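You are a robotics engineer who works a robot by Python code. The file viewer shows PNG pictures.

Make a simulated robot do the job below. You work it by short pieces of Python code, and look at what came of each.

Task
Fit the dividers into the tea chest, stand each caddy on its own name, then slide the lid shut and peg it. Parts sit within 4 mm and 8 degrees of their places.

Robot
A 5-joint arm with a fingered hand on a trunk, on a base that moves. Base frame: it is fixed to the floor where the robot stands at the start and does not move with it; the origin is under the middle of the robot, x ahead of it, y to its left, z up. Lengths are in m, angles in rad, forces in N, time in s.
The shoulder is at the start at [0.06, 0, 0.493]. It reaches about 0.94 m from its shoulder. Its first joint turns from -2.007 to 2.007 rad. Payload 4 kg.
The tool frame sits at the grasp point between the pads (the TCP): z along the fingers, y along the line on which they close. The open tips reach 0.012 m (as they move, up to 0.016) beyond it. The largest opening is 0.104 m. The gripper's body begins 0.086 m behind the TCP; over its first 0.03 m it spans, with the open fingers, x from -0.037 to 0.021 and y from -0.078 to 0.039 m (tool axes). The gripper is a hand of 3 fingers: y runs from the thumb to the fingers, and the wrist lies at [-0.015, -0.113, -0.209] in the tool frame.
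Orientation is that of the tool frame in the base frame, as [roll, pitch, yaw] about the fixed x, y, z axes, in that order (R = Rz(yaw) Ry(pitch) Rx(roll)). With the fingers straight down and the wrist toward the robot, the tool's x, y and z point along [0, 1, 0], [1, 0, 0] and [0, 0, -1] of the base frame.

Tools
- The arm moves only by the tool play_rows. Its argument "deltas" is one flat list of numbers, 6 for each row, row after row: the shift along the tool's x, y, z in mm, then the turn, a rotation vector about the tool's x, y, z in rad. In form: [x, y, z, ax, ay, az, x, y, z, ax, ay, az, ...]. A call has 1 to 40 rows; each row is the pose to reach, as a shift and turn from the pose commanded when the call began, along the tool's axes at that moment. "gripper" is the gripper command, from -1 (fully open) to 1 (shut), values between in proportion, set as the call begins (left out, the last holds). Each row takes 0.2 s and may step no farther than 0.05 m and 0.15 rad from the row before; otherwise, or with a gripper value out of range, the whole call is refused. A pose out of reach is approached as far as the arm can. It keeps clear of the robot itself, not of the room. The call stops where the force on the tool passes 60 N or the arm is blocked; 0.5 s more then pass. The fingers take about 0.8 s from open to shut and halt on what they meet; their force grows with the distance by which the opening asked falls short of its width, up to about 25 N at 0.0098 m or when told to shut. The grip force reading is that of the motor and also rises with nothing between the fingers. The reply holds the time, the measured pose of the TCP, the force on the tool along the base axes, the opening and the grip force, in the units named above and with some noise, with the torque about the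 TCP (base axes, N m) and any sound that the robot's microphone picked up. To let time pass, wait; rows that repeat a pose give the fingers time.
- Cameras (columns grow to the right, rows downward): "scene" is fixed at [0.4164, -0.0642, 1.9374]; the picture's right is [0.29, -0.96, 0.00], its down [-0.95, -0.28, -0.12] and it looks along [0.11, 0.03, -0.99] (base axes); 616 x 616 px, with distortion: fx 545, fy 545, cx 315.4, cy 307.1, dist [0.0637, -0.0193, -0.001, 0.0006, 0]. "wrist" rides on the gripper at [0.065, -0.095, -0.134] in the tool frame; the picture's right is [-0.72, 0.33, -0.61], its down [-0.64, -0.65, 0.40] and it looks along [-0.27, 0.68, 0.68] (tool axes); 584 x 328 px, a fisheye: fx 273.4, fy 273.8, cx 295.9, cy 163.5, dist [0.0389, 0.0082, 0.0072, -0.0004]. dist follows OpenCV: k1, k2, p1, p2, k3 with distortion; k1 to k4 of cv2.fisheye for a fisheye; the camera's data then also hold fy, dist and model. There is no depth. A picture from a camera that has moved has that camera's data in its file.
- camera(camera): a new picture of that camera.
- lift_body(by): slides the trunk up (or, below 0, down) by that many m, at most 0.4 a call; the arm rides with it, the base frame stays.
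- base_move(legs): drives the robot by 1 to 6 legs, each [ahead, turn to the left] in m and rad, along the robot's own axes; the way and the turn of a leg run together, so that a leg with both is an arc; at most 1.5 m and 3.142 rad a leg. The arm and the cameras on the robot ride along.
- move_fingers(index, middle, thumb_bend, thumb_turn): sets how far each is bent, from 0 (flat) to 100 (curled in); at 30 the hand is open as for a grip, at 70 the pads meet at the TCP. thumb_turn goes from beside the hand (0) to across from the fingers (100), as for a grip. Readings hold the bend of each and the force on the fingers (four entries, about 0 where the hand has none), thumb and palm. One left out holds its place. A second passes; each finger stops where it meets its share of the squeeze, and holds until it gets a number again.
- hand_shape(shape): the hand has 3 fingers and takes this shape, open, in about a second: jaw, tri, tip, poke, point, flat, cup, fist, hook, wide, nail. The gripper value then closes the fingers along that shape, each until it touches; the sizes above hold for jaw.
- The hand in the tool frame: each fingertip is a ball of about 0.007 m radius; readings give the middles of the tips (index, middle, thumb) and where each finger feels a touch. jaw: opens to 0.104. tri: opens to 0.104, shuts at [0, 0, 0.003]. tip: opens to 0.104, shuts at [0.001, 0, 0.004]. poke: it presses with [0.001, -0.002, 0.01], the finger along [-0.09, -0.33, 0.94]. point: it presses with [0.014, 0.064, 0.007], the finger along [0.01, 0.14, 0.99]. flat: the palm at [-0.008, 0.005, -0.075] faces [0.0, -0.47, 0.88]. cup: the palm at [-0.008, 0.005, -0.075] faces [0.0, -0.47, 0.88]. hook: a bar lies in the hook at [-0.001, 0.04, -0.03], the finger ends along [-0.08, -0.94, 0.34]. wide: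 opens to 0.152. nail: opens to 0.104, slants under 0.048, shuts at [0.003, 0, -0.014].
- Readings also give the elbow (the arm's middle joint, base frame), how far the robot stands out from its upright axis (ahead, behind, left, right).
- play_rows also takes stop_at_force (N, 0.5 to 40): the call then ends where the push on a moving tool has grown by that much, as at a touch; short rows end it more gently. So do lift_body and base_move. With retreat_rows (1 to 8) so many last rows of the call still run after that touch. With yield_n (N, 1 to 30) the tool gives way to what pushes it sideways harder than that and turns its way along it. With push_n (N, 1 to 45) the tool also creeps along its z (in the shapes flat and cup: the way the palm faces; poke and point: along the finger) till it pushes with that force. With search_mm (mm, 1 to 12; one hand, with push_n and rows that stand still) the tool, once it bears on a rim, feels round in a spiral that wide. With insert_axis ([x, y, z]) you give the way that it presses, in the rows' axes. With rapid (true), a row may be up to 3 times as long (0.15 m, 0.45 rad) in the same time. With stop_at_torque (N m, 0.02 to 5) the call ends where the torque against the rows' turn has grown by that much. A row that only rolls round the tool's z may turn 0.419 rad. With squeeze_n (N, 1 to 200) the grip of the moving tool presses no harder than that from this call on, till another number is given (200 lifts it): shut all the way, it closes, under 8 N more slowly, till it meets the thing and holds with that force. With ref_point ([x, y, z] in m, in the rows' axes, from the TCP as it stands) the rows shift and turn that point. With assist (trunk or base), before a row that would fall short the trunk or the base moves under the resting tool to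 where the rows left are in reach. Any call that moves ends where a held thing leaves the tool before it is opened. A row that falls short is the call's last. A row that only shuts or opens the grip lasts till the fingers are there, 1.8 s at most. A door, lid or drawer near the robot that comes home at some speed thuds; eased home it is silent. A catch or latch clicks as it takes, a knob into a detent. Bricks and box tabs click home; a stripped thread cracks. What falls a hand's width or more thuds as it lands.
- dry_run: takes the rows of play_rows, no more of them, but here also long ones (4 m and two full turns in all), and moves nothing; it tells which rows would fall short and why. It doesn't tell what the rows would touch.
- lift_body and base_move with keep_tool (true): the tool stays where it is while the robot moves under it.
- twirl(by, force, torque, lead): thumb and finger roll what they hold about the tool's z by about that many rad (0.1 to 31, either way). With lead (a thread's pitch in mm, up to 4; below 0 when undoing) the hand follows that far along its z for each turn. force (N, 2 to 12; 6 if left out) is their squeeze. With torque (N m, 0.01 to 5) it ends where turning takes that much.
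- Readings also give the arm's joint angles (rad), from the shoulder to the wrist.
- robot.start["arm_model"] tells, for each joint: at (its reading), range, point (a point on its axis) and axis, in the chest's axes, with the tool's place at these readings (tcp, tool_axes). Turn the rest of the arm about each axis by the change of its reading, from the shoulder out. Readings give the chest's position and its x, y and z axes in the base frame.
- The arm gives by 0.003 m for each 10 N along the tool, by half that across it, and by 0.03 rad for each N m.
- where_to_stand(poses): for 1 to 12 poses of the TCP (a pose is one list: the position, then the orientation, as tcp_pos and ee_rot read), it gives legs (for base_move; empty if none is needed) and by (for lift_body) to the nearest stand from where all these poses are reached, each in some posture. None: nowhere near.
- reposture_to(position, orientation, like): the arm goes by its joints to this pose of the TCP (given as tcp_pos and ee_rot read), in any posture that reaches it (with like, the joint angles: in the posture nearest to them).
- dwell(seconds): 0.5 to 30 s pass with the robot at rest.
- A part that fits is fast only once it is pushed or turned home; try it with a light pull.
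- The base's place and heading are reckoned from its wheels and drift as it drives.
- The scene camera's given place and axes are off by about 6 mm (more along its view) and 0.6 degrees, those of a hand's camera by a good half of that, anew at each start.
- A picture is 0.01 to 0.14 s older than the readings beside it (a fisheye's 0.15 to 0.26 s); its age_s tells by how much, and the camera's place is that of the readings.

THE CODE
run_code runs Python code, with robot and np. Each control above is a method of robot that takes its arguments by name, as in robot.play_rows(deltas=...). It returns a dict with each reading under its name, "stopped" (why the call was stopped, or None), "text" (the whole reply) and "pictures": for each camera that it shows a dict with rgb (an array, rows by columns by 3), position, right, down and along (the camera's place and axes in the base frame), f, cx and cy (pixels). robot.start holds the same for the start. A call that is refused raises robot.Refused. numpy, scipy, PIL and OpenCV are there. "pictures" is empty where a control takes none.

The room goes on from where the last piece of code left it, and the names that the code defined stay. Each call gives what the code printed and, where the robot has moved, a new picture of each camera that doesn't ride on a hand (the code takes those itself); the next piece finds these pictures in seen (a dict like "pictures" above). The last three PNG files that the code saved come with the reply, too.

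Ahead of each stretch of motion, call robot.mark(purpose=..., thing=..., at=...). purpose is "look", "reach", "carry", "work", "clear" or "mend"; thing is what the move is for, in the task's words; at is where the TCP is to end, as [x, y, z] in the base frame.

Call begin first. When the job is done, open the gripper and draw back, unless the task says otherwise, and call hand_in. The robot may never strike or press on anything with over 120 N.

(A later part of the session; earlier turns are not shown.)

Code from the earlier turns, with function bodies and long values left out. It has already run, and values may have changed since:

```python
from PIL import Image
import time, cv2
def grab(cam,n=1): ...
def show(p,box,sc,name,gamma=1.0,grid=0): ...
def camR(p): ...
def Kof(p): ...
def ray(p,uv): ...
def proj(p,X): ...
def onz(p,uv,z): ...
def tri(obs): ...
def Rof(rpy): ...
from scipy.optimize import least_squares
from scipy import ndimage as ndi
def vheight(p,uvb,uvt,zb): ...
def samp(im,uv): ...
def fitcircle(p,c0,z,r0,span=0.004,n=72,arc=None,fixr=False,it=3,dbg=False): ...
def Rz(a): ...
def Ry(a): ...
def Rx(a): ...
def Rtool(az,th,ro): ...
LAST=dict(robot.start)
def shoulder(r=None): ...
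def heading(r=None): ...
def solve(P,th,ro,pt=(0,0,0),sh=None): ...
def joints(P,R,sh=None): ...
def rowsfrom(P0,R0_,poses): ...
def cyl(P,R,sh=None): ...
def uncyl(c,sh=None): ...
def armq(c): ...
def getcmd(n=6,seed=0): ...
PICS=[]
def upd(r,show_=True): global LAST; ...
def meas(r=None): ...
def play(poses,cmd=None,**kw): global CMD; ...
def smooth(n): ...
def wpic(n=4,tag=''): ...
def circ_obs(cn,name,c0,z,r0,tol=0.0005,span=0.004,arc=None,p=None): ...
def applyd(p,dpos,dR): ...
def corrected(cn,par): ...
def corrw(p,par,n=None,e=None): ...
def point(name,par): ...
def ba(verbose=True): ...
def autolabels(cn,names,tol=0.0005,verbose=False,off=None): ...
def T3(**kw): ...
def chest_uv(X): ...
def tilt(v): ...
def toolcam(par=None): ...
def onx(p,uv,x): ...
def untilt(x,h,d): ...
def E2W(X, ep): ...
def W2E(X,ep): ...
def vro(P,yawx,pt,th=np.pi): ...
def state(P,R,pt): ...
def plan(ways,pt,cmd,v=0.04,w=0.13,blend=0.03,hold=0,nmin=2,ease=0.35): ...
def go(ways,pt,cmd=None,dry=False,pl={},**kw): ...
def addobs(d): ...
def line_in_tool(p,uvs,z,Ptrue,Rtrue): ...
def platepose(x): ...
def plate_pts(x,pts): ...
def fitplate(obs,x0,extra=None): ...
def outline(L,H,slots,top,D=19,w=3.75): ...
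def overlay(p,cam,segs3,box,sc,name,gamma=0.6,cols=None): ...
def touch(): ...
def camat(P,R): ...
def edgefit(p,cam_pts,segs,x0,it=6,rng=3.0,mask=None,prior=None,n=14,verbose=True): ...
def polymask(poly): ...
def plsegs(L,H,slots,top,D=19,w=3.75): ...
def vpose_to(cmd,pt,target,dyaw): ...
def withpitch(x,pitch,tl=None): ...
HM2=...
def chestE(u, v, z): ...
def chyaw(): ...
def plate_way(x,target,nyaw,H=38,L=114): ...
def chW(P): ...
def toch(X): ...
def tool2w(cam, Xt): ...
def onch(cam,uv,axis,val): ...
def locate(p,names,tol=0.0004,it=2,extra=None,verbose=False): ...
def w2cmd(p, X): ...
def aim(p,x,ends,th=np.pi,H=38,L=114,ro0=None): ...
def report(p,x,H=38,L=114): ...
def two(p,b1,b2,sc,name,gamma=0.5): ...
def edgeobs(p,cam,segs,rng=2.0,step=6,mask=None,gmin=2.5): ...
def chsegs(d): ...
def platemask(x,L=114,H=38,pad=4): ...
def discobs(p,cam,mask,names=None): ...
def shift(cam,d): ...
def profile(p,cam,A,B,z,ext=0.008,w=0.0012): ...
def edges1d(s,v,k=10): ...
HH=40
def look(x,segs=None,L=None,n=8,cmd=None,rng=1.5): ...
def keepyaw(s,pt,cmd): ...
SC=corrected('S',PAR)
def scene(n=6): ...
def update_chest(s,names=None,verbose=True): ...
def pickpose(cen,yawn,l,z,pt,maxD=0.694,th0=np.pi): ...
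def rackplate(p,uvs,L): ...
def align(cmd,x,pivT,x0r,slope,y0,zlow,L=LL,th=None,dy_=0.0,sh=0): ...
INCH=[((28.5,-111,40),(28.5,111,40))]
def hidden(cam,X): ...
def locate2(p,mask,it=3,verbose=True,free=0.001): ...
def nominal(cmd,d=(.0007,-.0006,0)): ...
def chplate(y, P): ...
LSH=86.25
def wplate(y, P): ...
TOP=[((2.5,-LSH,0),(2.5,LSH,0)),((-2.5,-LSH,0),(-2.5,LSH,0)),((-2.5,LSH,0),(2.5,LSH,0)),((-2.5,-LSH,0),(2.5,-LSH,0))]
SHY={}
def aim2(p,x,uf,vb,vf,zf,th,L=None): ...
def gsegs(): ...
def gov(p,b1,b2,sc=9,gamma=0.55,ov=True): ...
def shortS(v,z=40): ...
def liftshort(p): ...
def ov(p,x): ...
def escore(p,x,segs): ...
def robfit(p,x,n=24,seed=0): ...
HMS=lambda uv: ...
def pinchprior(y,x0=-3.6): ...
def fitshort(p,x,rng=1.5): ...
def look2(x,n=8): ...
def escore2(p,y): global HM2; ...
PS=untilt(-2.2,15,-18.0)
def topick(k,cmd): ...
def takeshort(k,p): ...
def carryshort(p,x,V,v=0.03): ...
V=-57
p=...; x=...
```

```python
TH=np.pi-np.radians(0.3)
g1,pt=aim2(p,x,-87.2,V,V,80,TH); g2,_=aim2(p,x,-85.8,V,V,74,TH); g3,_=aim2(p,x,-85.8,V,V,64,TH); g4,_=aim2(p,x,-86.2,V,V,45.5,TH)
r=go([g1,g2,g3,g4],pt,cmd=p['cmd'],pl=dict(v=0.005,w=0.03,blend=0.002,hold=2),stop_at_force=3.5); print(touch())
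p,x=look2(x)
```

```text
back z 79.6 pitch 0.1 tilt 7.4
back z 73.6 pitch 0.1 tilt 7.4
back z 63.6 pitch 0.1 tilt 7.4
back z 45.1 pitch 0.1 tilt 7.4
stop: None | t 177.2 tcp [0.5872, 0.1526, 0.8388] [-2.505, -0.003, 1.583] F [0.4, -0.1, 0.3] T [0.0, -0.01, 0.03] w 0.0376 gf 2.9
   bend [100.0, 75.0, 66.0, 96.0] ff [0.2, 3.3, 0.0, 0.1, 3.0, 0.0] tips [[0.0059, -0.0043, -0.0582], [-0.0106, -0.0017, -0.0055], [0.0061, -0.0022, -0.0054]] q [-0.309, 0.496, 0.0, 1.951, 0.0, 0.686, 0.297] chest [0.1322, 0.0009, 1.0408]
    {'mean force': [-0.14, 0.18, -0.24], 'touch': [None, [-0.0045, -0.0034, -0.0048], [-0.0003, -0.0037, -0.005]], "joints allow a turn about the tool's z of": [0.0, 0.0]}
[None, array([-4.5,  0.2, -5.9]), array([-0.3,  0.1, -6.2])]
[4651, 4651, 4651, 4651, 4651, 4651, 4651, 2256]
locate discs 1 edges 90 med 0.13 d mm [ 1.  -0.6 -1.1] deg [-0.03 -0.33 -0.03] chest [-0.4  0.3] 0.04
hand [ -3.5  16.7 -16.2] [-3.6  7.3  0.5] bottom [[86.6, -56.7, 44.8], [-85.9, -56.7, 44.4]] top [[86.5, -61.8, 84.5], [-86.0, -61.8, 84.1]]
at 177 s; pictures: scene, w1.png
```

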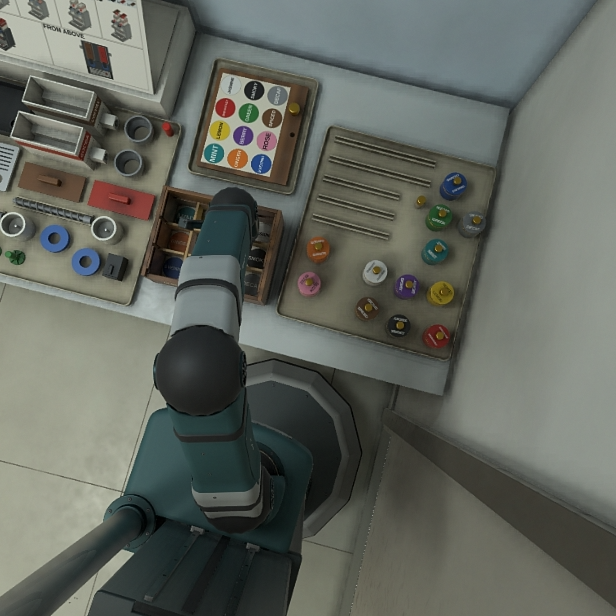

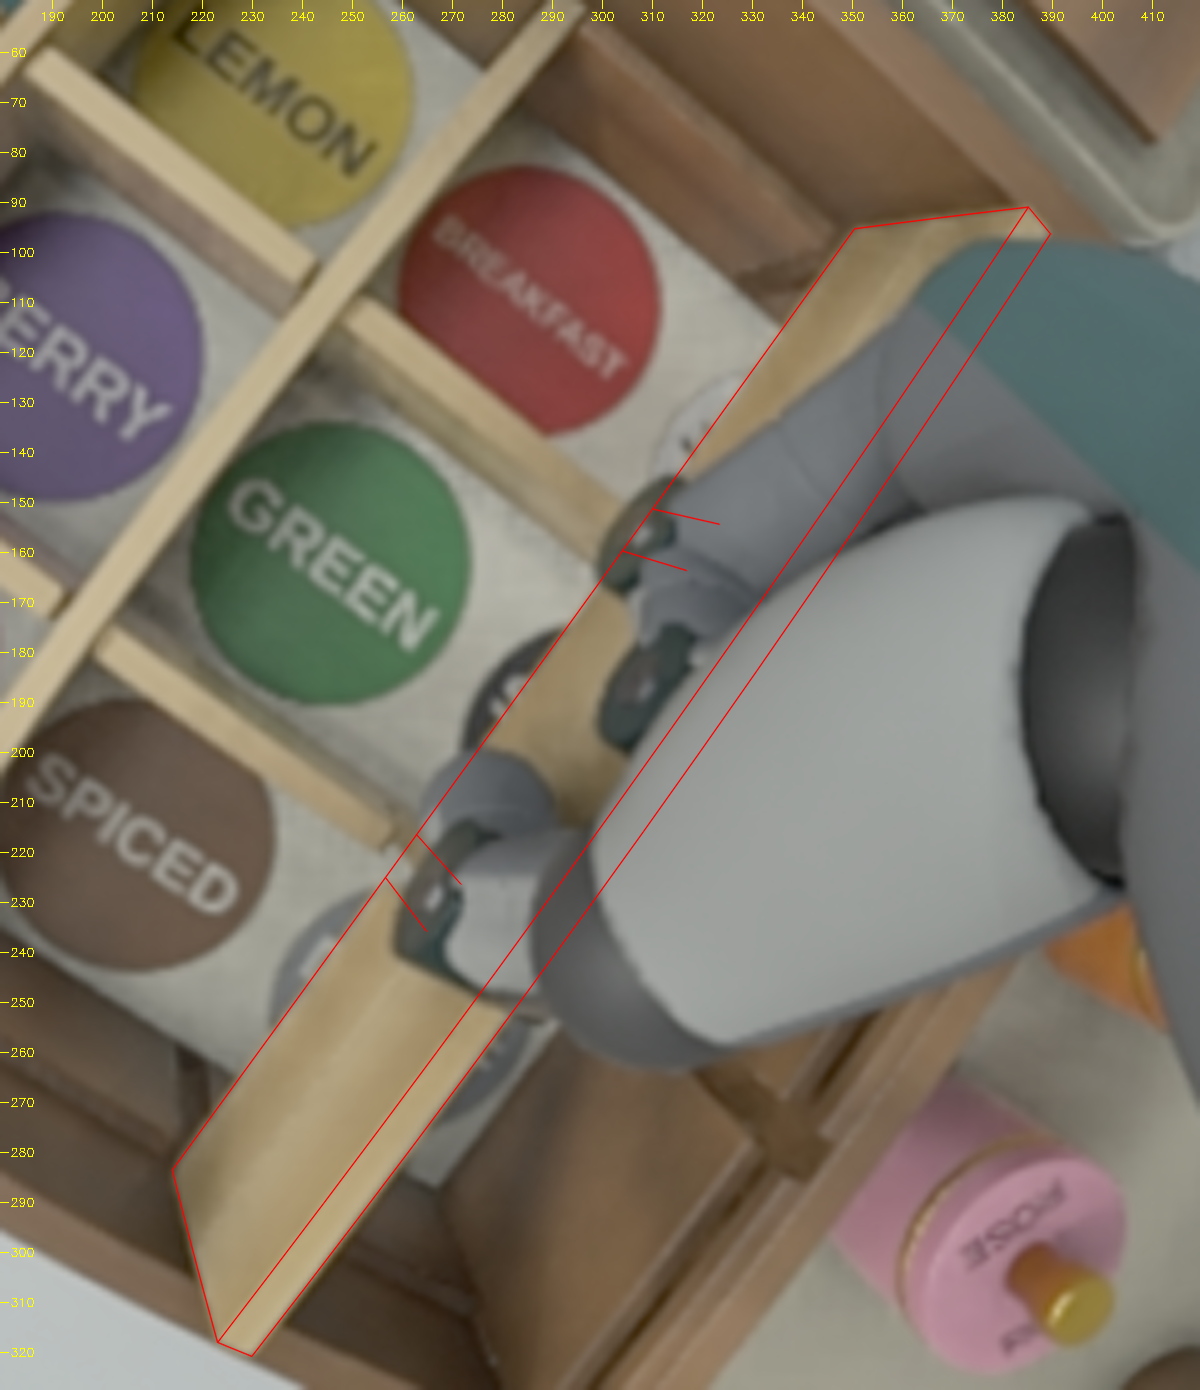

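```python
g1,pt=aim2(p,x,-86.2,V-0.1,V-0.1,41,TH); g,pt=aim2(p,x,-86.2,V+0.5,V+0.5,28,TH)
r=go([g1,g],pt,cmd=p['cmd'],pl=dict(v=0.004,w=0.03,blend=0.001,hold=2),stop_at_force=3); print(touch())
p,x=look2(x)
```

```text
back z 40.4 pitch 0.2 tilt 7.4
back z 27.4 pitch 0.2 tilt 7.4
stop: None | t 179.0 tcp [0.5871, 0.1534, 0.8218] [-2.505, -0.003, 1.583] F [0.2, 0.4, 0.3] T [-0.03, 0.0, 0.0] w 0.0376 gf 3.7
   bend [100.0, 75.0, 66.0, 96.0] ff [0.3, 3.3, 0.0, 0.0, 3.2, 0.1] tips [[0.0059, -0.0043, -0.0582], [-0.0106, -0.0017, -0.0055], [0.0061, -0.0022, -0.0054]] q [-0.309, 0.531, 0.0, 1.955, 0.0, 0.648, 0.298] chest [0.1322, 0.0009, 1.0408]
    {'mean force': [0.18, 0.46, 0.41], 'touch': [None, [-0.0048, -0.0032, -0.0054], [0.0002, -0.0027, -0.006]], "joints allow a turn about the tool's z of": [0.0, 0.0]}
[None, array([-4.8,  0.7, -6.2]), array([ 0.2,  1.5, -6.4])]
[4315, 4315, 4315, 4315, 4315, 4315, 4315, 2626]
locate discs 2 edges 74 med 0.16 d mm [ 0.7 -0.4 -0.7] deg [ 0.05 -0.22 -0.02] chest [-0.3  0.2] 0.03
hand [ -3.2  17.1 -16.4] [-3.4  6.7  1.3] bottom [[86.0, -56.8, 27.0], [-86.4, -56.4, 29.4]] top [[86.6, -61.5, 66.7], [-85.9, -61.2, 69.1]]
at 179 s; pictures: scene, w1.png
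```

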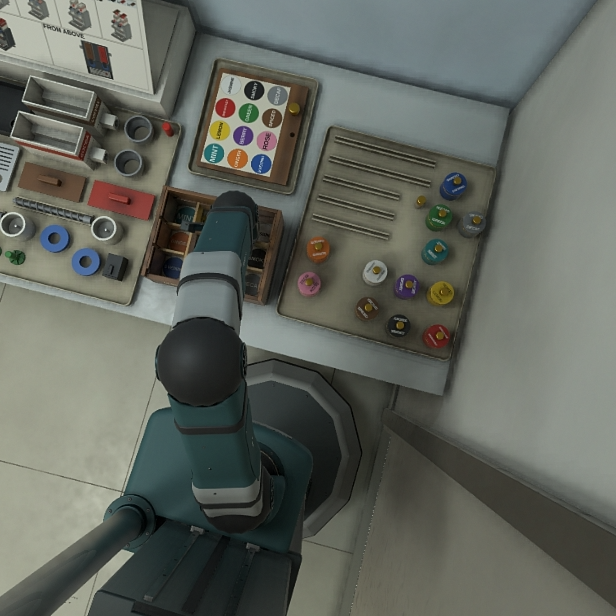

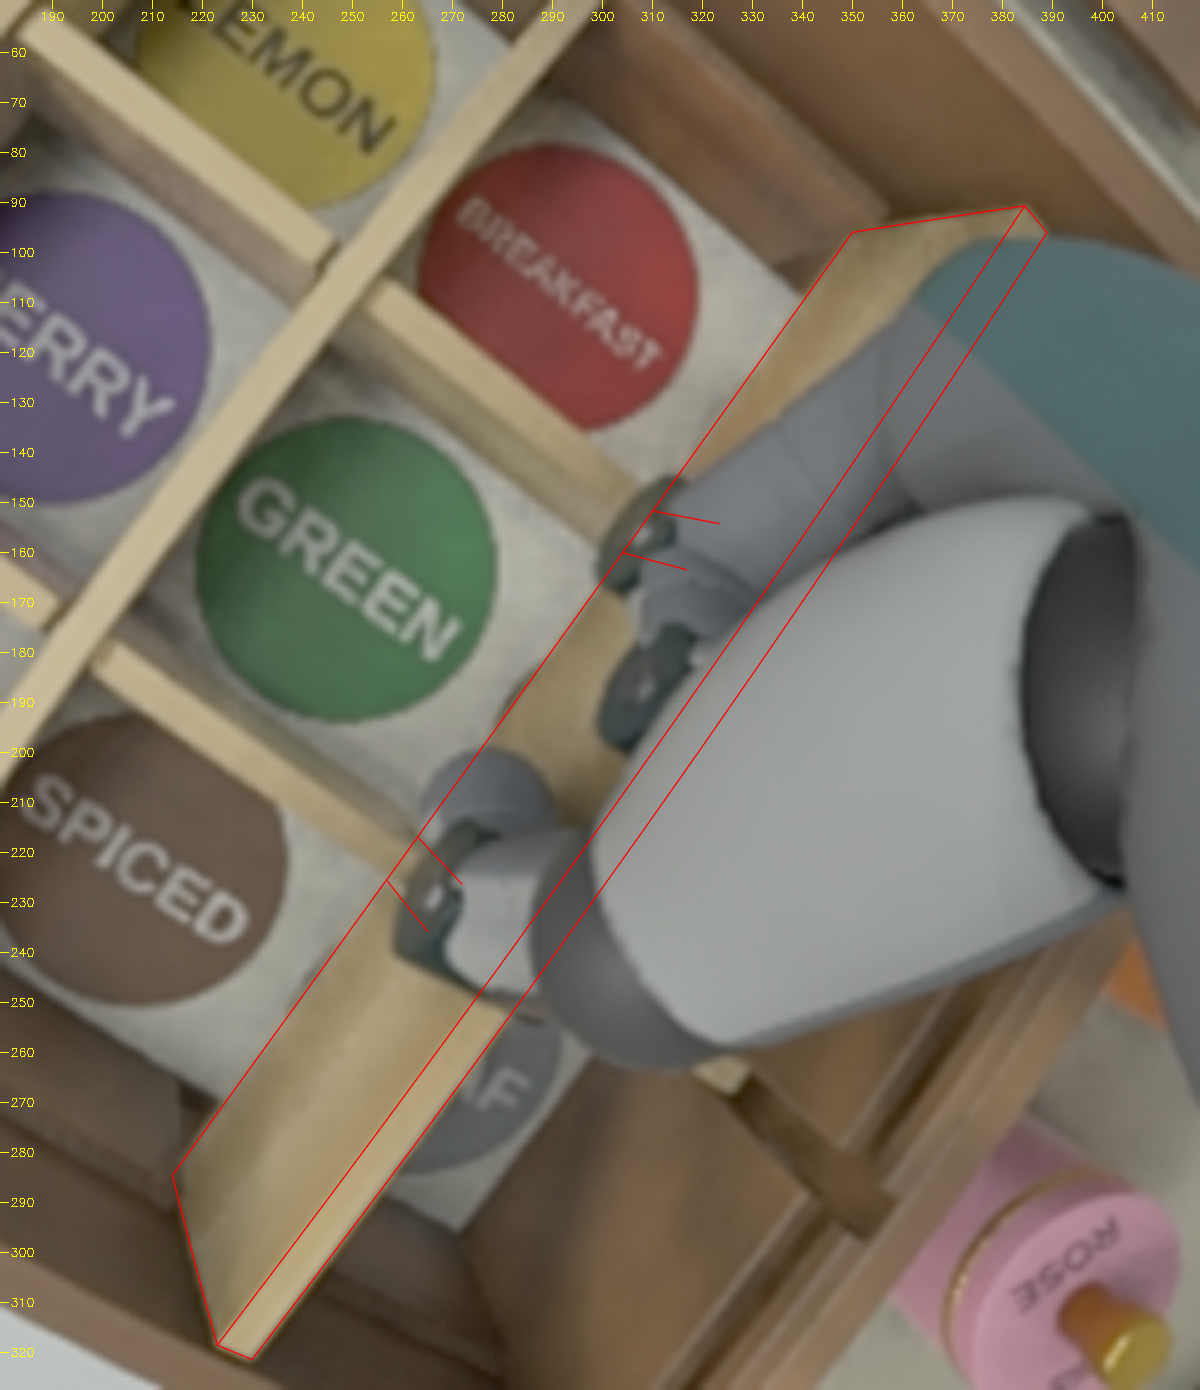

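```python
robot.mark(purpose='clear',thing='short divider',at=LAST['tcp_pos'])
r=upd(robot.move_fingers(middle=71,thumb_bend=70,thumb_turn=86)); print(touch(),tilt(LAST['fingertips']))
p=wpic(6); p['cmd']=getcmd()[:2]; cam=locate2(p,HM2)
overlay(p,cam,shortS(-57),(180,50,420,328),5,'w1.png')
```

```text
stop: None | t 180.3 tcp [0.5871, 0.1535, 0.8219] [-2.505, -0.003, 1.583] F [0.5, -0.2, 0.3] T [0.01, 0.0, 0.04] w 0.044 gf 0.1
   bend [99.0, 72.0, 73.0, 91.0] ff [0.4, 0.0, 0.0, 0.0, 0.1, 0.0] tips [[0.0052, -0.0043, -0.0568], [-0.0104, 0.004, 0.0016], [0.0178, -0.0069, 0.0009]] q [-0.309, 0.529, 0.0, 1.955, 0.0, 0.648, 0.297] chest [0.1322, 0.0009, 1.0408]
    {'mean force': [-0.21, 0.61, 0.13], 'touch': [[0.001, 0.0226, -0.0351], None, None]}
[array([  1. ,  39.2, -14.4]), None, None] [[  5.2     30.7494 -47.95  ]
 [-10.4      2.2316   3.6851]
 [ 17.8     -6.0522  -3.4338]]
locate discs 2 edges 77 med 0.14 d mm [ 0.1 -0.1 -0.5] deg [ 0.02 -0.29  0.  ] chest [-0.   0.1] -0.01
at 180 s; pictures: scene, w1.png
```

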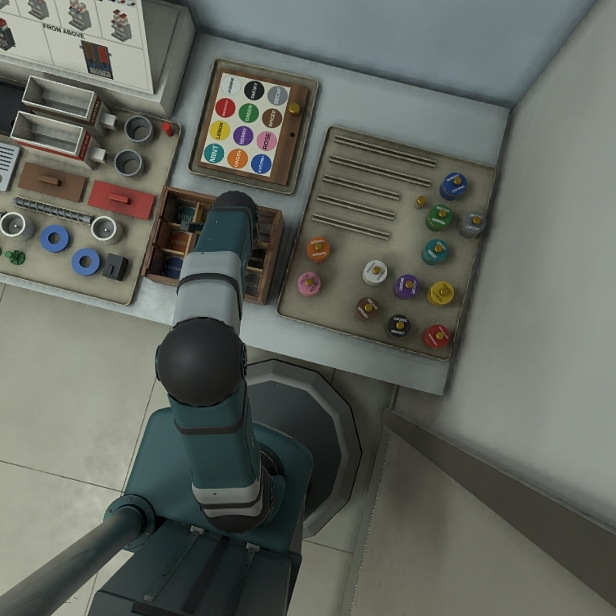

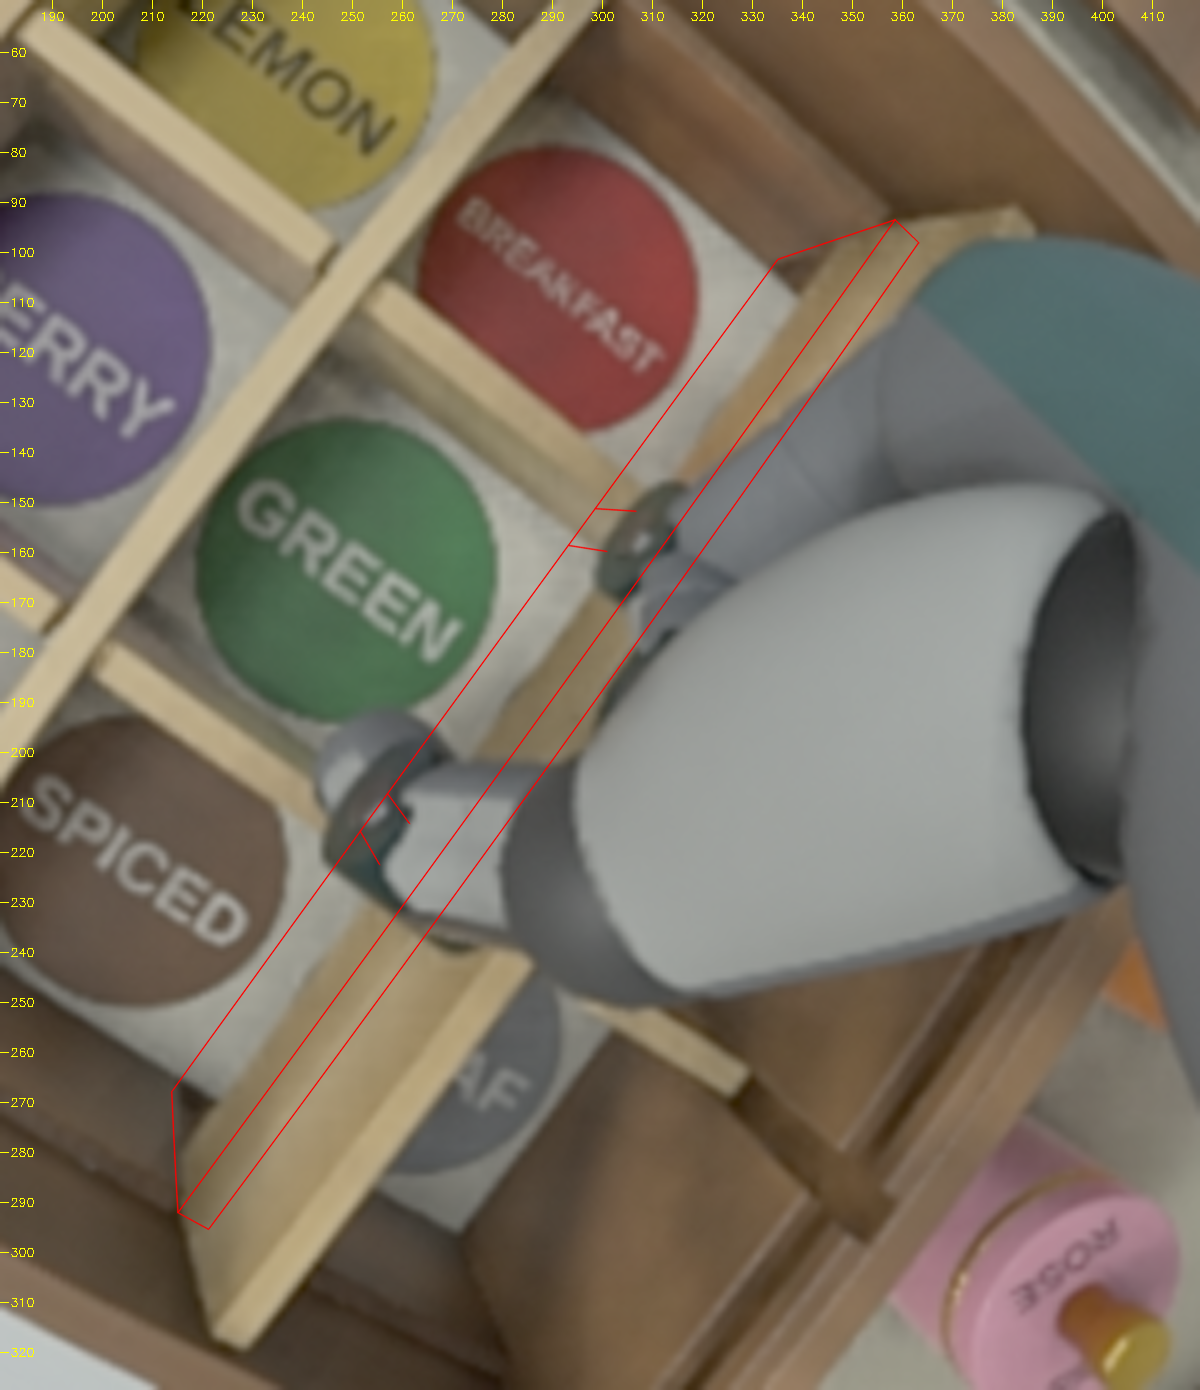

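```python
cmd=p['cmd']; s0=state(*cmd,PS); a=keepyaw(s0+[0,0.0005,0.018,0,0],PS,cmd)
r=go([a],PS,cmd=cmd,pl=dict(v=0.007,hold=2)); print(touch())
p=wpic(6); p['cmd']=CMD; cam=locate2(p,HM2)
overlay(p,cam,shortS(-57),(180,50,420,328),5,'w1.png')
```

```text
stop: None | t 181.6 tcp [0.5867, 0.1541, 0.8406] [-2.505, -0.003, 1.583] F [0.4, -0.6, -1.3] T [-0.01, -0.03, 0.01] w 0.0474 gf 0.0
   bend [100.0, 71.0, 70.0, 91.0] ff [0.0, 0.1, 0.0, 0.0, 0.0, 0.0] tips [[0.0064, -0.0047, -0.0585], [-0.0111, 0.0035, 0.002], [0.0174, -0.01, 0.0024]] q [-0.311, 0.492, 0.0, 1.951, 0.0, 0.688, 0.298] chest [0.1322, 0.0008, 1.0408]
    {'mean force': [0.07, 0.09, 0.42], "joints allow a turn about the tool's z of": [0.0, 0.0]}
[]
locate discs 2 edges 91 med 0.14 d mm [ 0.2 -0.1 -1.3] deg [-0.02 -0.35 -0.01] chest [-0.1  0.1] 0.01
at 182 s; pictures: scene, w1.png
```

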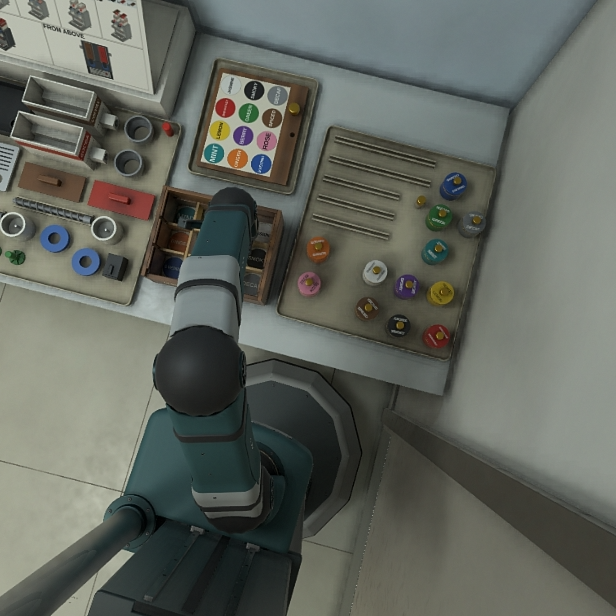

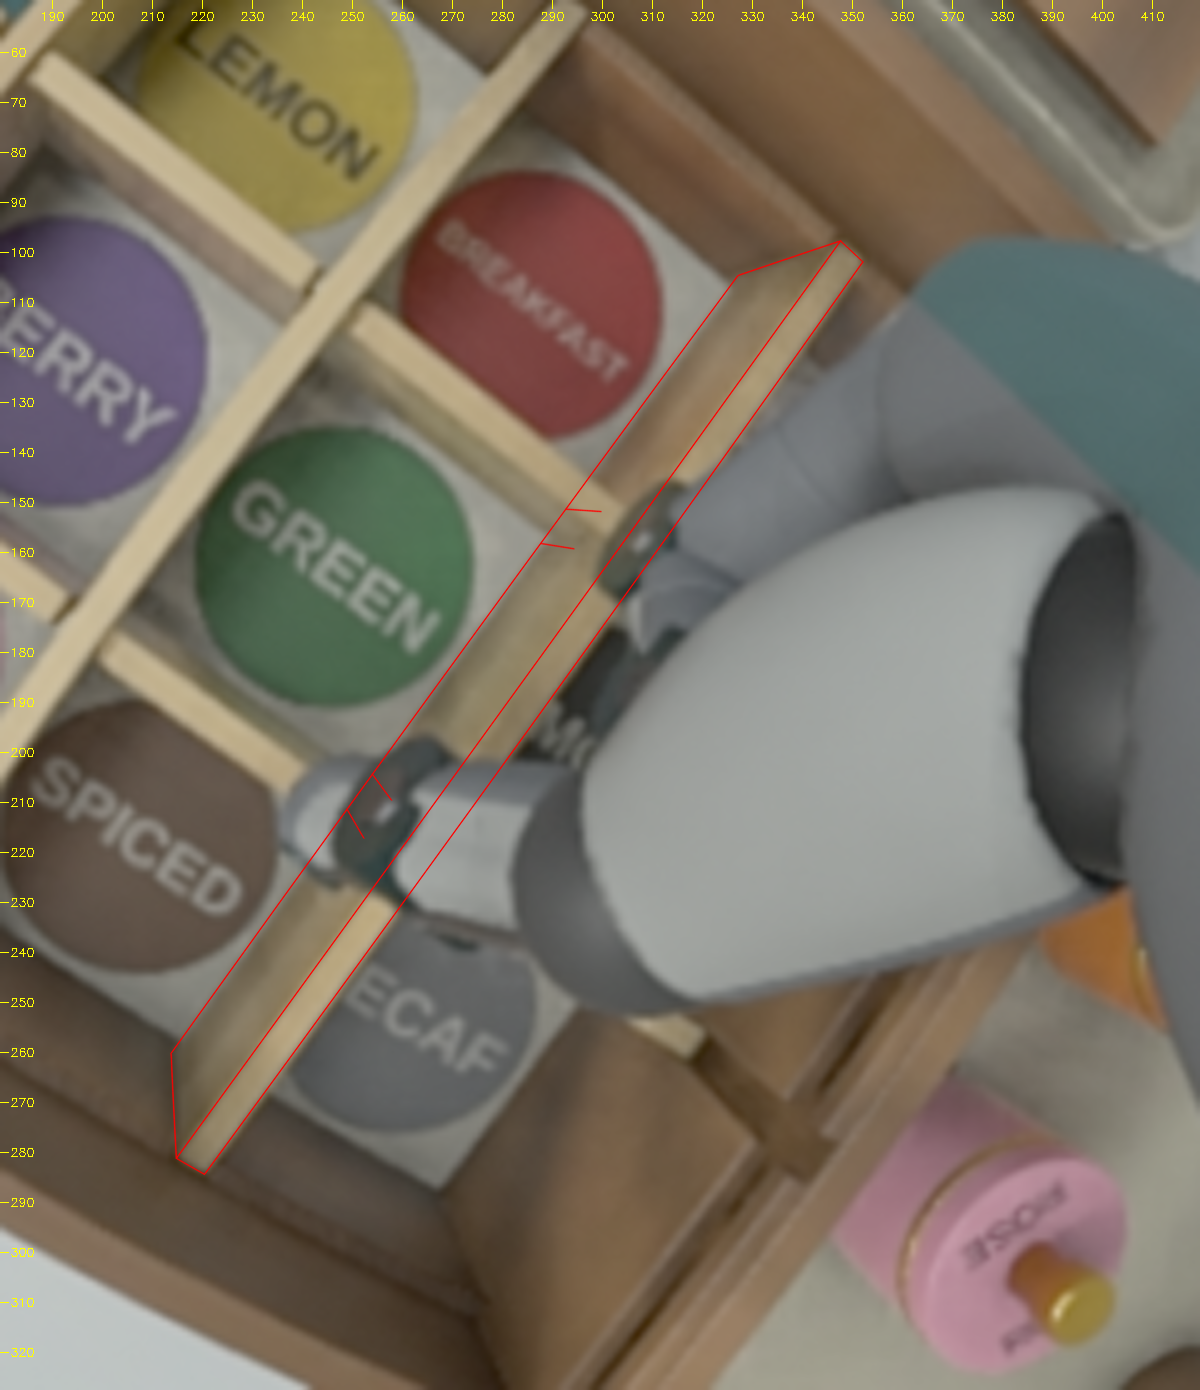

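```python
INCH.append(((83,-57,40),(-83,-57,40)))
PCUR=p
for i,q in list(enumerate(PICS))[-26:]:
    print(i,np.round(q['tcp'][0],3),q['bend'],'cmd' in q)
s=scene(12); SCN0=s
show(s,(285,160,495,365),6,'s1.png',0.8,10)
```

```text
50 [ 0.736 -0.03   0.82 ] [100.0, 75.0, 82.0, 88.0] True
51 [ 0.734 -0.028  0.784] [100.0, 75.0, 82.0, 88.0] True
52 [ 0.734 -0.028  0.784] [100.0, 75.0, 42.0, 95.0] True
53 [ 0.735 -0.028  0.862] [100.0, 75.0, 66.0, 98.0] True
54 [0.572 0.267 0.878] [100.0, 75.0, 67.0, 97.0] True
55 [0.575 0.266 0.864] [99.0, 75.0, 67.0, 98.0] True
56 [0.574 0.266 0.839] [99.0, 75.0, 67.0, 98.0] True
57 [0.574 0.268 0.825] [99.0, 75.0, 67.0, 98.0] True
58 [0.573 0.267 0.825] [99.0, 75.0, 67.0, 98.0] True
59 [0.573 0.267 0.825] [100.0, 71.0, 84.0, 86.0] True
60 [ 0.781 -0.033  0.821] [100.0, 75.0, 81.0, 87.0] True
61 [ 0.78  -0.032  0.787] [100.0, 74.0, 43.0, 94.0] True
62 [ 0.78  -0.033  0.86 ] [99.0, 75.0, 72.0, 97.0] True
63 [0.582 0.21  0.88 ] [100.0, 75.0, 72.0, 97.0] True
64 [0.583 0.211 0.838] [100.0, 75.0, 72.0, 97.0] True
65 [0.583 0.211 0.819] [100.0, 75.0, 72.0, 97.0] True
66 [0.583 0.211 0.819] [100.0, 76.0, 80.0, 87.0] True
67 [0.583 0.211 0.819] [100.0, 71.0, 81.0, 87.0] True
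68 [ 0.826 -0.031  0.82 ] [100.0, 75.0, 81.0, 87.0] True
69 [ 0.825 -0.029  0.786] [100.0, 75.0, 68.0, 95.0] True
70 [ 0.829 -0.03   0.86 ] [99.0, 74.0, 67.0, 96.0] True
71 [0.588 0.152 0.879] [100.0, 75.0, 66.0, 96.0] True
72 [0.587 0.153 0.839] [100.0, 75.0, 66.0, 96.0] True
73 [0.587 0.153 0.822] [100.0, 75.0, 66.0, 96.0] True
74 [0.587 0.154 0.822] [99.0, 72.0, 73.0, 91.0] True
75 [0.587 0.154 0.841] [100.0, 71.0, 70.0, 91.0] True
at 182 s; pictures: s1.png
```

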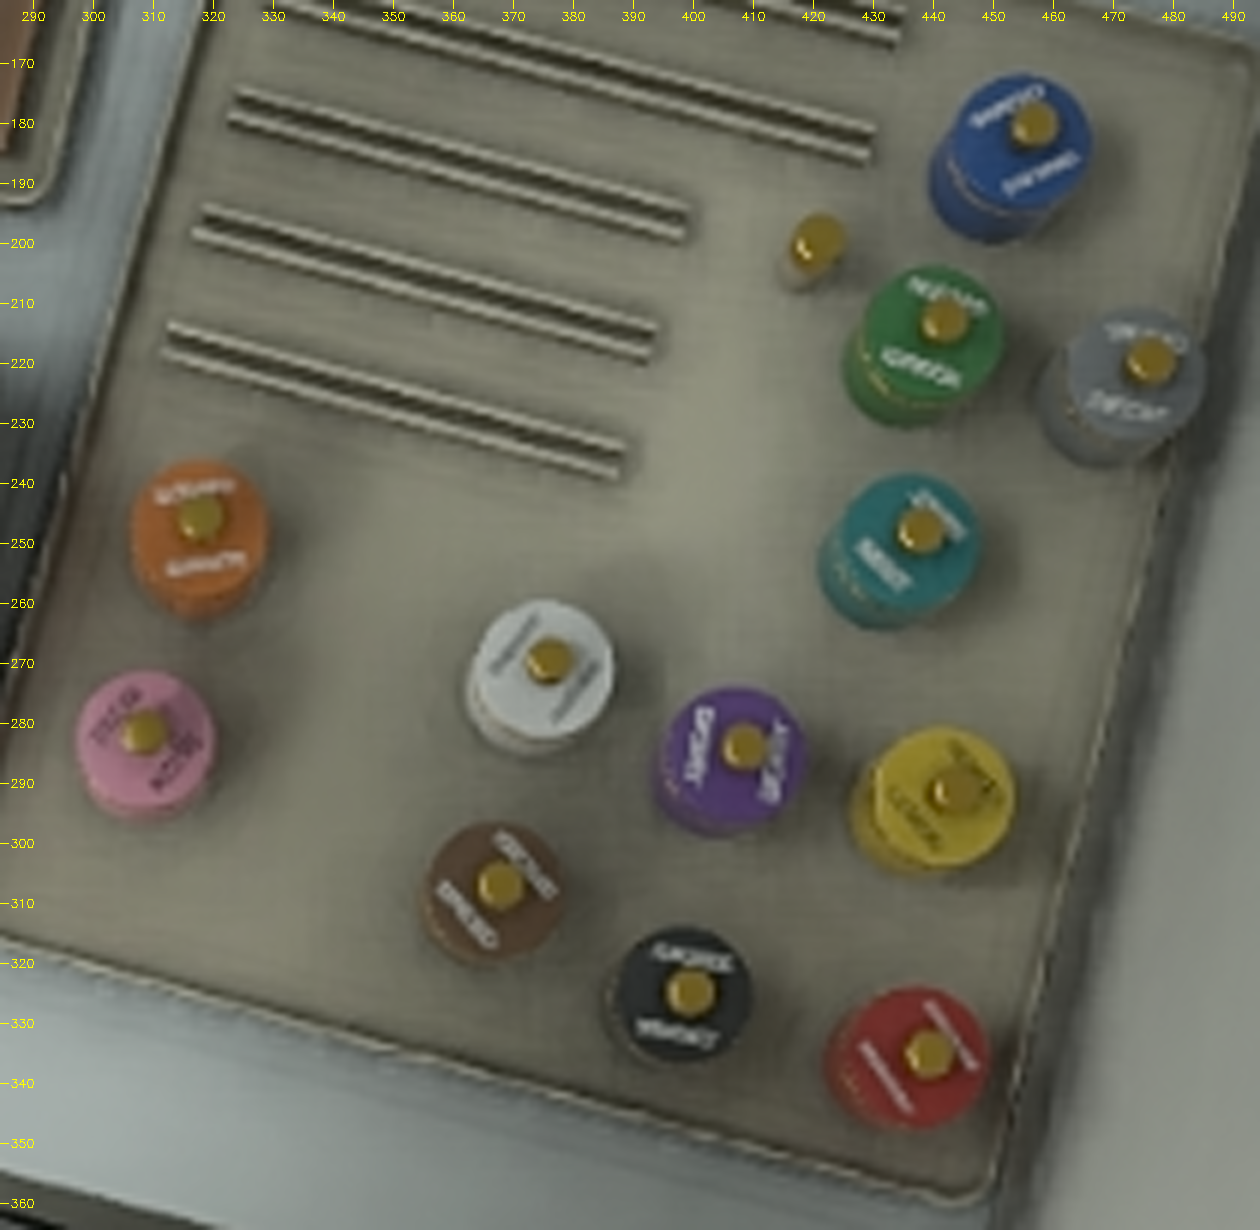

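```python
def frame(a):
    a=a/np.linalg.norm(a); e1=np.cross([0,1.,0] if abs(a[1])<0.9 else [1.,0,0],a); e1/=np.linalg.norm(e1); return e1,np.cross(a,e1),a
def cadpts(c,a,G,o,n=48,kinds='all'):
    "c base centre, a axis, G=(R,H,r,K), o camera position. returns X,T,kind; angles are counted from the camera's side"
    R_,H_,r_,K_=G; a=a/np.linalg.norm(a); d=o-c; hz=d@a; e1=d-hz*a; D=np.linalg.norm(e1); e1=e1/D; e2=np.cross(a,e1)
    X=[];T=[];Kd=[]
    def circ(r,z,ph,k):
        X.append(c+z*a+r*(np.cos(ph)[:,None]*e1+np.sin(ph)[:,None]*e2)); T.append(-np.sin(ph)[:,None]*e1+np.cos(ph)[:,None]*e2); Kd.append(np.full(len(ph),k))
    def sil(r,z0,z1,m,k):
        for sg in(1,-1):
            ph=sg*np.arccos(min(r/D,1)); z=np.linspace(z0,z1,m+2)[1:-1]
            X.append(c+z[:,None]*a+r*(np.cos(ph)*e1+np.sin(ph)*e2)); T.append(np.tile(a,(m,1))); Kd.append(np.full(m,k))
    pb=np.arccos(min(R_/D,1)); pk=np.arccos(min(r_/D,1))
    circ(R_,H_,np.linspace(pb,2*np.pi-pb,n//2),0); circ(R_,H_,np.linspace(-pb,pb,n//2)*0.9,1); circ(R_,0,np.linspace(-pb,pb,n//2)*0.95,2); sil(R_,0,H_,n//5,3)
    circ(r_,K_,np.linspace(pk,2*np.pi-pk,n//4),4); circ(r_,H_,np.linspace(-pk,pk,n//6)*0.9,5); sil(r_,H_,K_,n//10,6); circ(r_,K_,np.linspace(-pk,pk,n//6)*0.9,7)
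    X=np.concatenate(X);T=np.concatenate(T);Kd=np.concatenate(Kd)
    # hidden by the knob
    q=X-c; z=q@a; hid=np.zeros(len(X),bool)
    for t in np.linspace(0.001,0.25,60):
        w=q+(d-q)*t; zz=w@a; hid|=(Kd<4)&(zz>H_)&(zz<K_+0.001)&(np.linalg.norm(w-zz[:,None]*a,axis=1)<r_+0.001)
    return X,T,Kd,~hid
def findedges(im,uv,t,r):
    nr=np.c_[-t[:,1],t[:,0]]; ss=np.arange(-r-1,r+1.01,0.25); S=uv[:,None]+ss[None,:,None]*nr[:,None]
    v=(samp(im,S)+samp(im,S+t[:,None]*0.6)+samp(im,S-t[:,None]*0.6))/3
    g=np.linalg.norm(ndi.gaussian_filter1d(v,2.0,axis=1,order=1),axis=2)*4; g[:,:4]=0; g[:,-4:]=0
    i=np.argmax(g*np.exp(-0.5*(ss/(1.5*r))**2),1); ar=np.arange(len(i)); gm=g[ar,i]
    a_,b_,c_=g[ar,i-1],gm,g[ar,np.minimum(i+1,len(ss)-1)]; off=ss[i]+0.25*np.clip(0.5*(a_-c_)/np.minimum(a_-2*b_+c_,-1e-6),-1,1)
    H_,W_=im.shape[:2]; ok=(gm>2.0)&(i>4)&(i<len(ss)-5)&(uv[:,0]>3)&(uv[:,1]>3)&(uv[:,0]<W_-4)&(uv[:,1]<H_-4)
    return uv+off[:,None]*nr,nr,gm,ok
def curvefit(items,x0,prior=None,rs=(3,3,2,1.5,1.5),verbose=True):
    "items: list of (image,mask,fn) ; fn(x)->(cam,X,T,use)"
    x=np.array(x0,float)
    for r in rs:
        obs=[]
        for im,mask,fn in items:
            cam,X,T,use=fn(x); uv=proj(cam,X); t=proj(cam,X+0.0003*T)-uv; t/=np.linalg.norm(t,axis=1,keepdims=True)+1e-12
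            tg,nr,gm,ok=findedges(im,uv,t,r); ok&=use
            if mask is not None: ok&=~mask(uv)
            obs.append((ok,tg[ok],nr[ok],np.sqrt(np.minimum(gm,12)/12)[ok]))
        def f(y):
            e=[]
            for (im,mask,fn),(ok,tg,nr,w) in zip(items,obs):
                cam,X,T,_=fn(y); e.append(((proj(cam,X[ok])-tg)*nr).sum(1)*w)
            if prior is not None: e.append(np.atleast_1d(prior(y)))
            return np.concatenate(e)
        s=least_squares(f,x,loss='cauchy',f_scale=0.4,x_scale='jac',max_nfev=15); x=s.x
    if verbose: print('curvefit n',[int(o[0].sum()) for o in obs],'med',round(float(np.median(abs(s.fun))),2))
    return x
def drawpts(p,uv,box,sc,name,gamma=0.7):
    c=show(p,box,sc,None,gamma,10)
    for q in ((uv-np.array(box[:2])+.5)*sc):
        if np.all(np.abs(q)<5000): cv2.circle(c,(int(q[0]),int(q[1])),1,(255,0,0),-1)
    if name: Image.fromarray(c).save(name)
    return c
ZT=0.7625; UP=np.array([0,0,1.])
KP=dict(jasmine=(376,269.6),berry=(408.6,284),spiced=(368,307.2),smoky=(399.6,324.8),mint=(438,248),ginger=(318,245.8),rose=(308.5,281.8),breakfast=(439.5,335.2),lemon=(443.6,291.3),decaf=(476.2,219.6),green=(442,213),evening=(457,180.4))
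CAD={k:onz(SC,[v],0.825)[0][:2] for k,v in KP.items()}
for k,v in CAD.items(): print(k,np.round(v,4))
def wcam(q):
    P,R=q['true'] if 'true' in q else nominal(q['cmd'],(0,0,0))['true']; return camat(P,R)
G0=np.array([0.0235,0.047,0.0065,0.0625])
out=[]
for i,k,box in ((50,'ginger',(260,228,380,328)),(50,'mint',(370,0,490,100)),(72,'rose',(320,228,440,328)),(70,'green',(350,20,470,120))):
    cam=wcam(PICS[i]); X,T,Kd,ok=cadpts(np.r_[CAD[k],ZT],UP,G0,cam['position']); out.append(drawpts(PICS[i],proj(cam,X[ok]),box,6,None))
Image.fromarray(np.vstack([np.hstack(out[:2]),np.hstack(out[2:])])).save('w1.png')
```

```text
jasmine [ 0.6472 -0.1247]
berry [ 0.6374 -0.1972]
spiced [ 0.5673 -0.1305]
smoky [ 0.551  -0.2023]
mint [ 0.7272 -0.2349]
ginger [0.6609 0.0045]
rose [0.5829 0.0016]
breakfast [ 0.5538 -0.2854]
lemon [ 0.6432 -0.2698]
decaf [ 0.8071 -0.2944]
green [ 0.8009 -0.2231]
evening [ 0.8767 -0.2343]
at 182 s; pictures: w1.png
```

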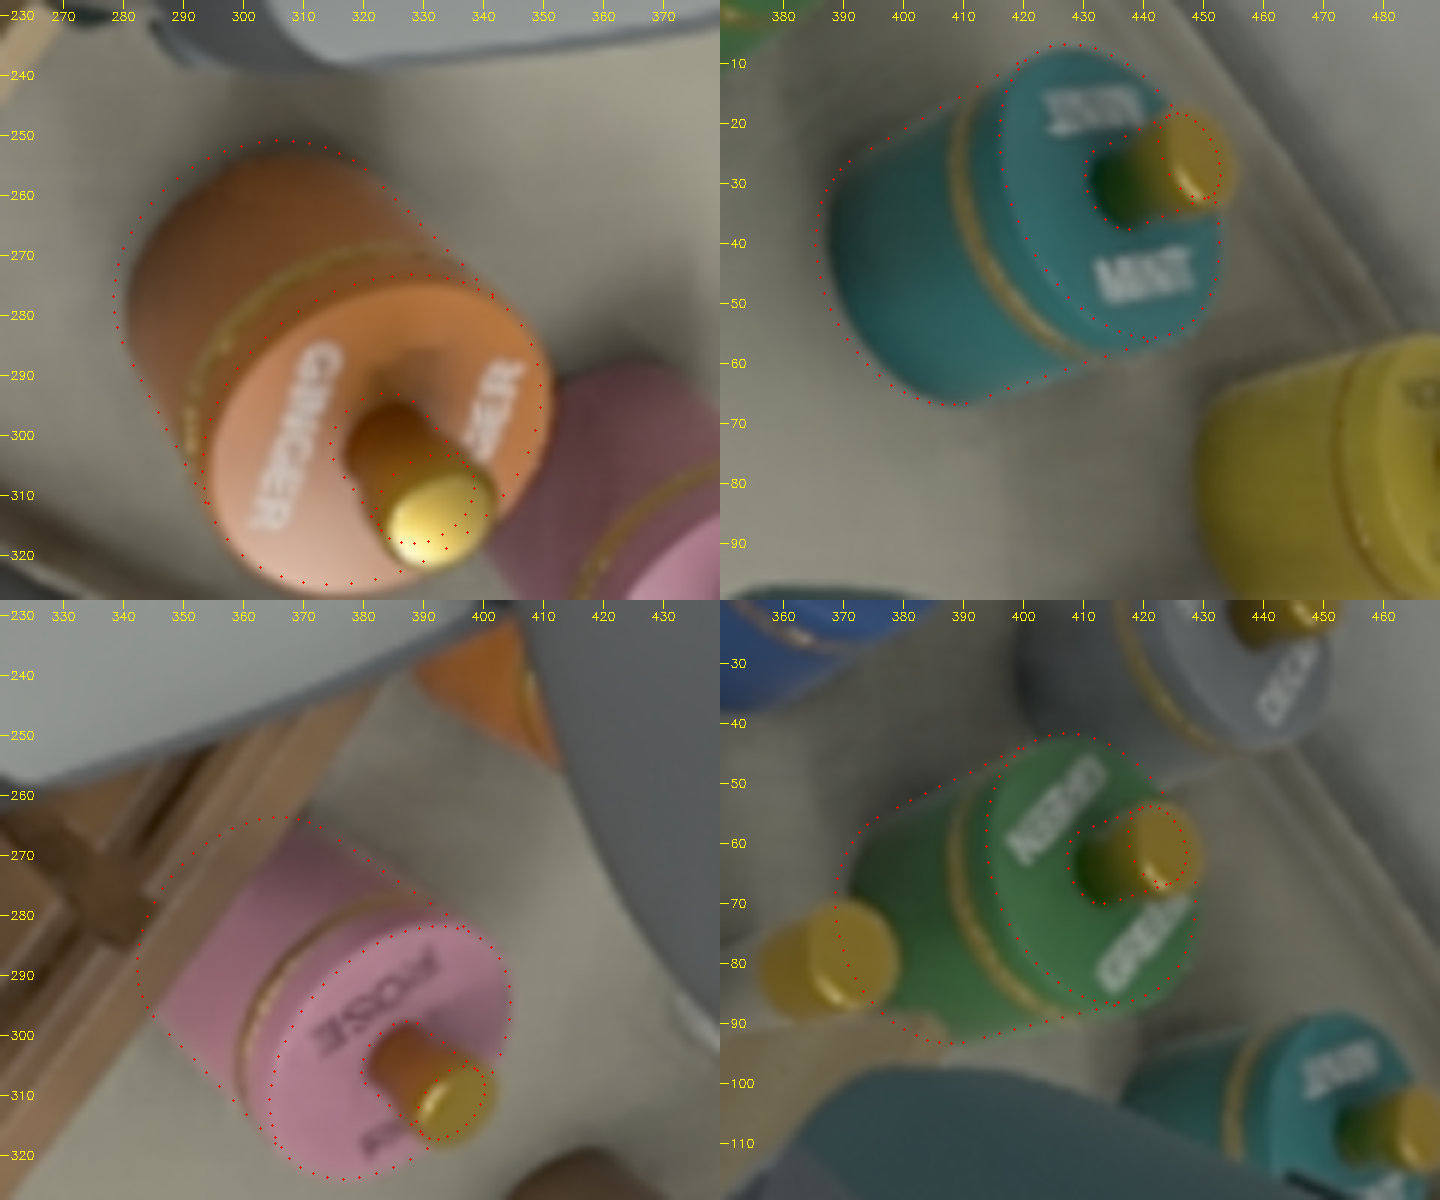

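```python
out=[]
for i,k in ((51,'mint'),(51,'lemon'),(61,'mint'),(61,'green'),(69,'green'),(53,'ginger')):
    cam=wcam(PICS[i]); uv=proj(cam,[np.r_[CAD[k],ZT+0.056]])[0]; u,v=int(np.clip(uv[0],24,560)),int(np.clip(uv[1],24,304)); print(i,k,uv)
    out.append(show(PICS[i],(u-24,v-24,u+24,v+24),10,None,0.7,10))
Image.fromarray(np.vstack([np.hstack(out[:3]),np.hstack(out[3:])])).save('w1.png')
```

```text
51 mint [472.4927  10.9304]
51 lemon [528.2006  67.0166]
61 mint [498.9491  59.249 ]
61 green [443.0802  -8.7868]
69 green [479.1517  39.9861]
53 ginger [309.4424 280.4339]
at 182 s; pictures: w1.png
```

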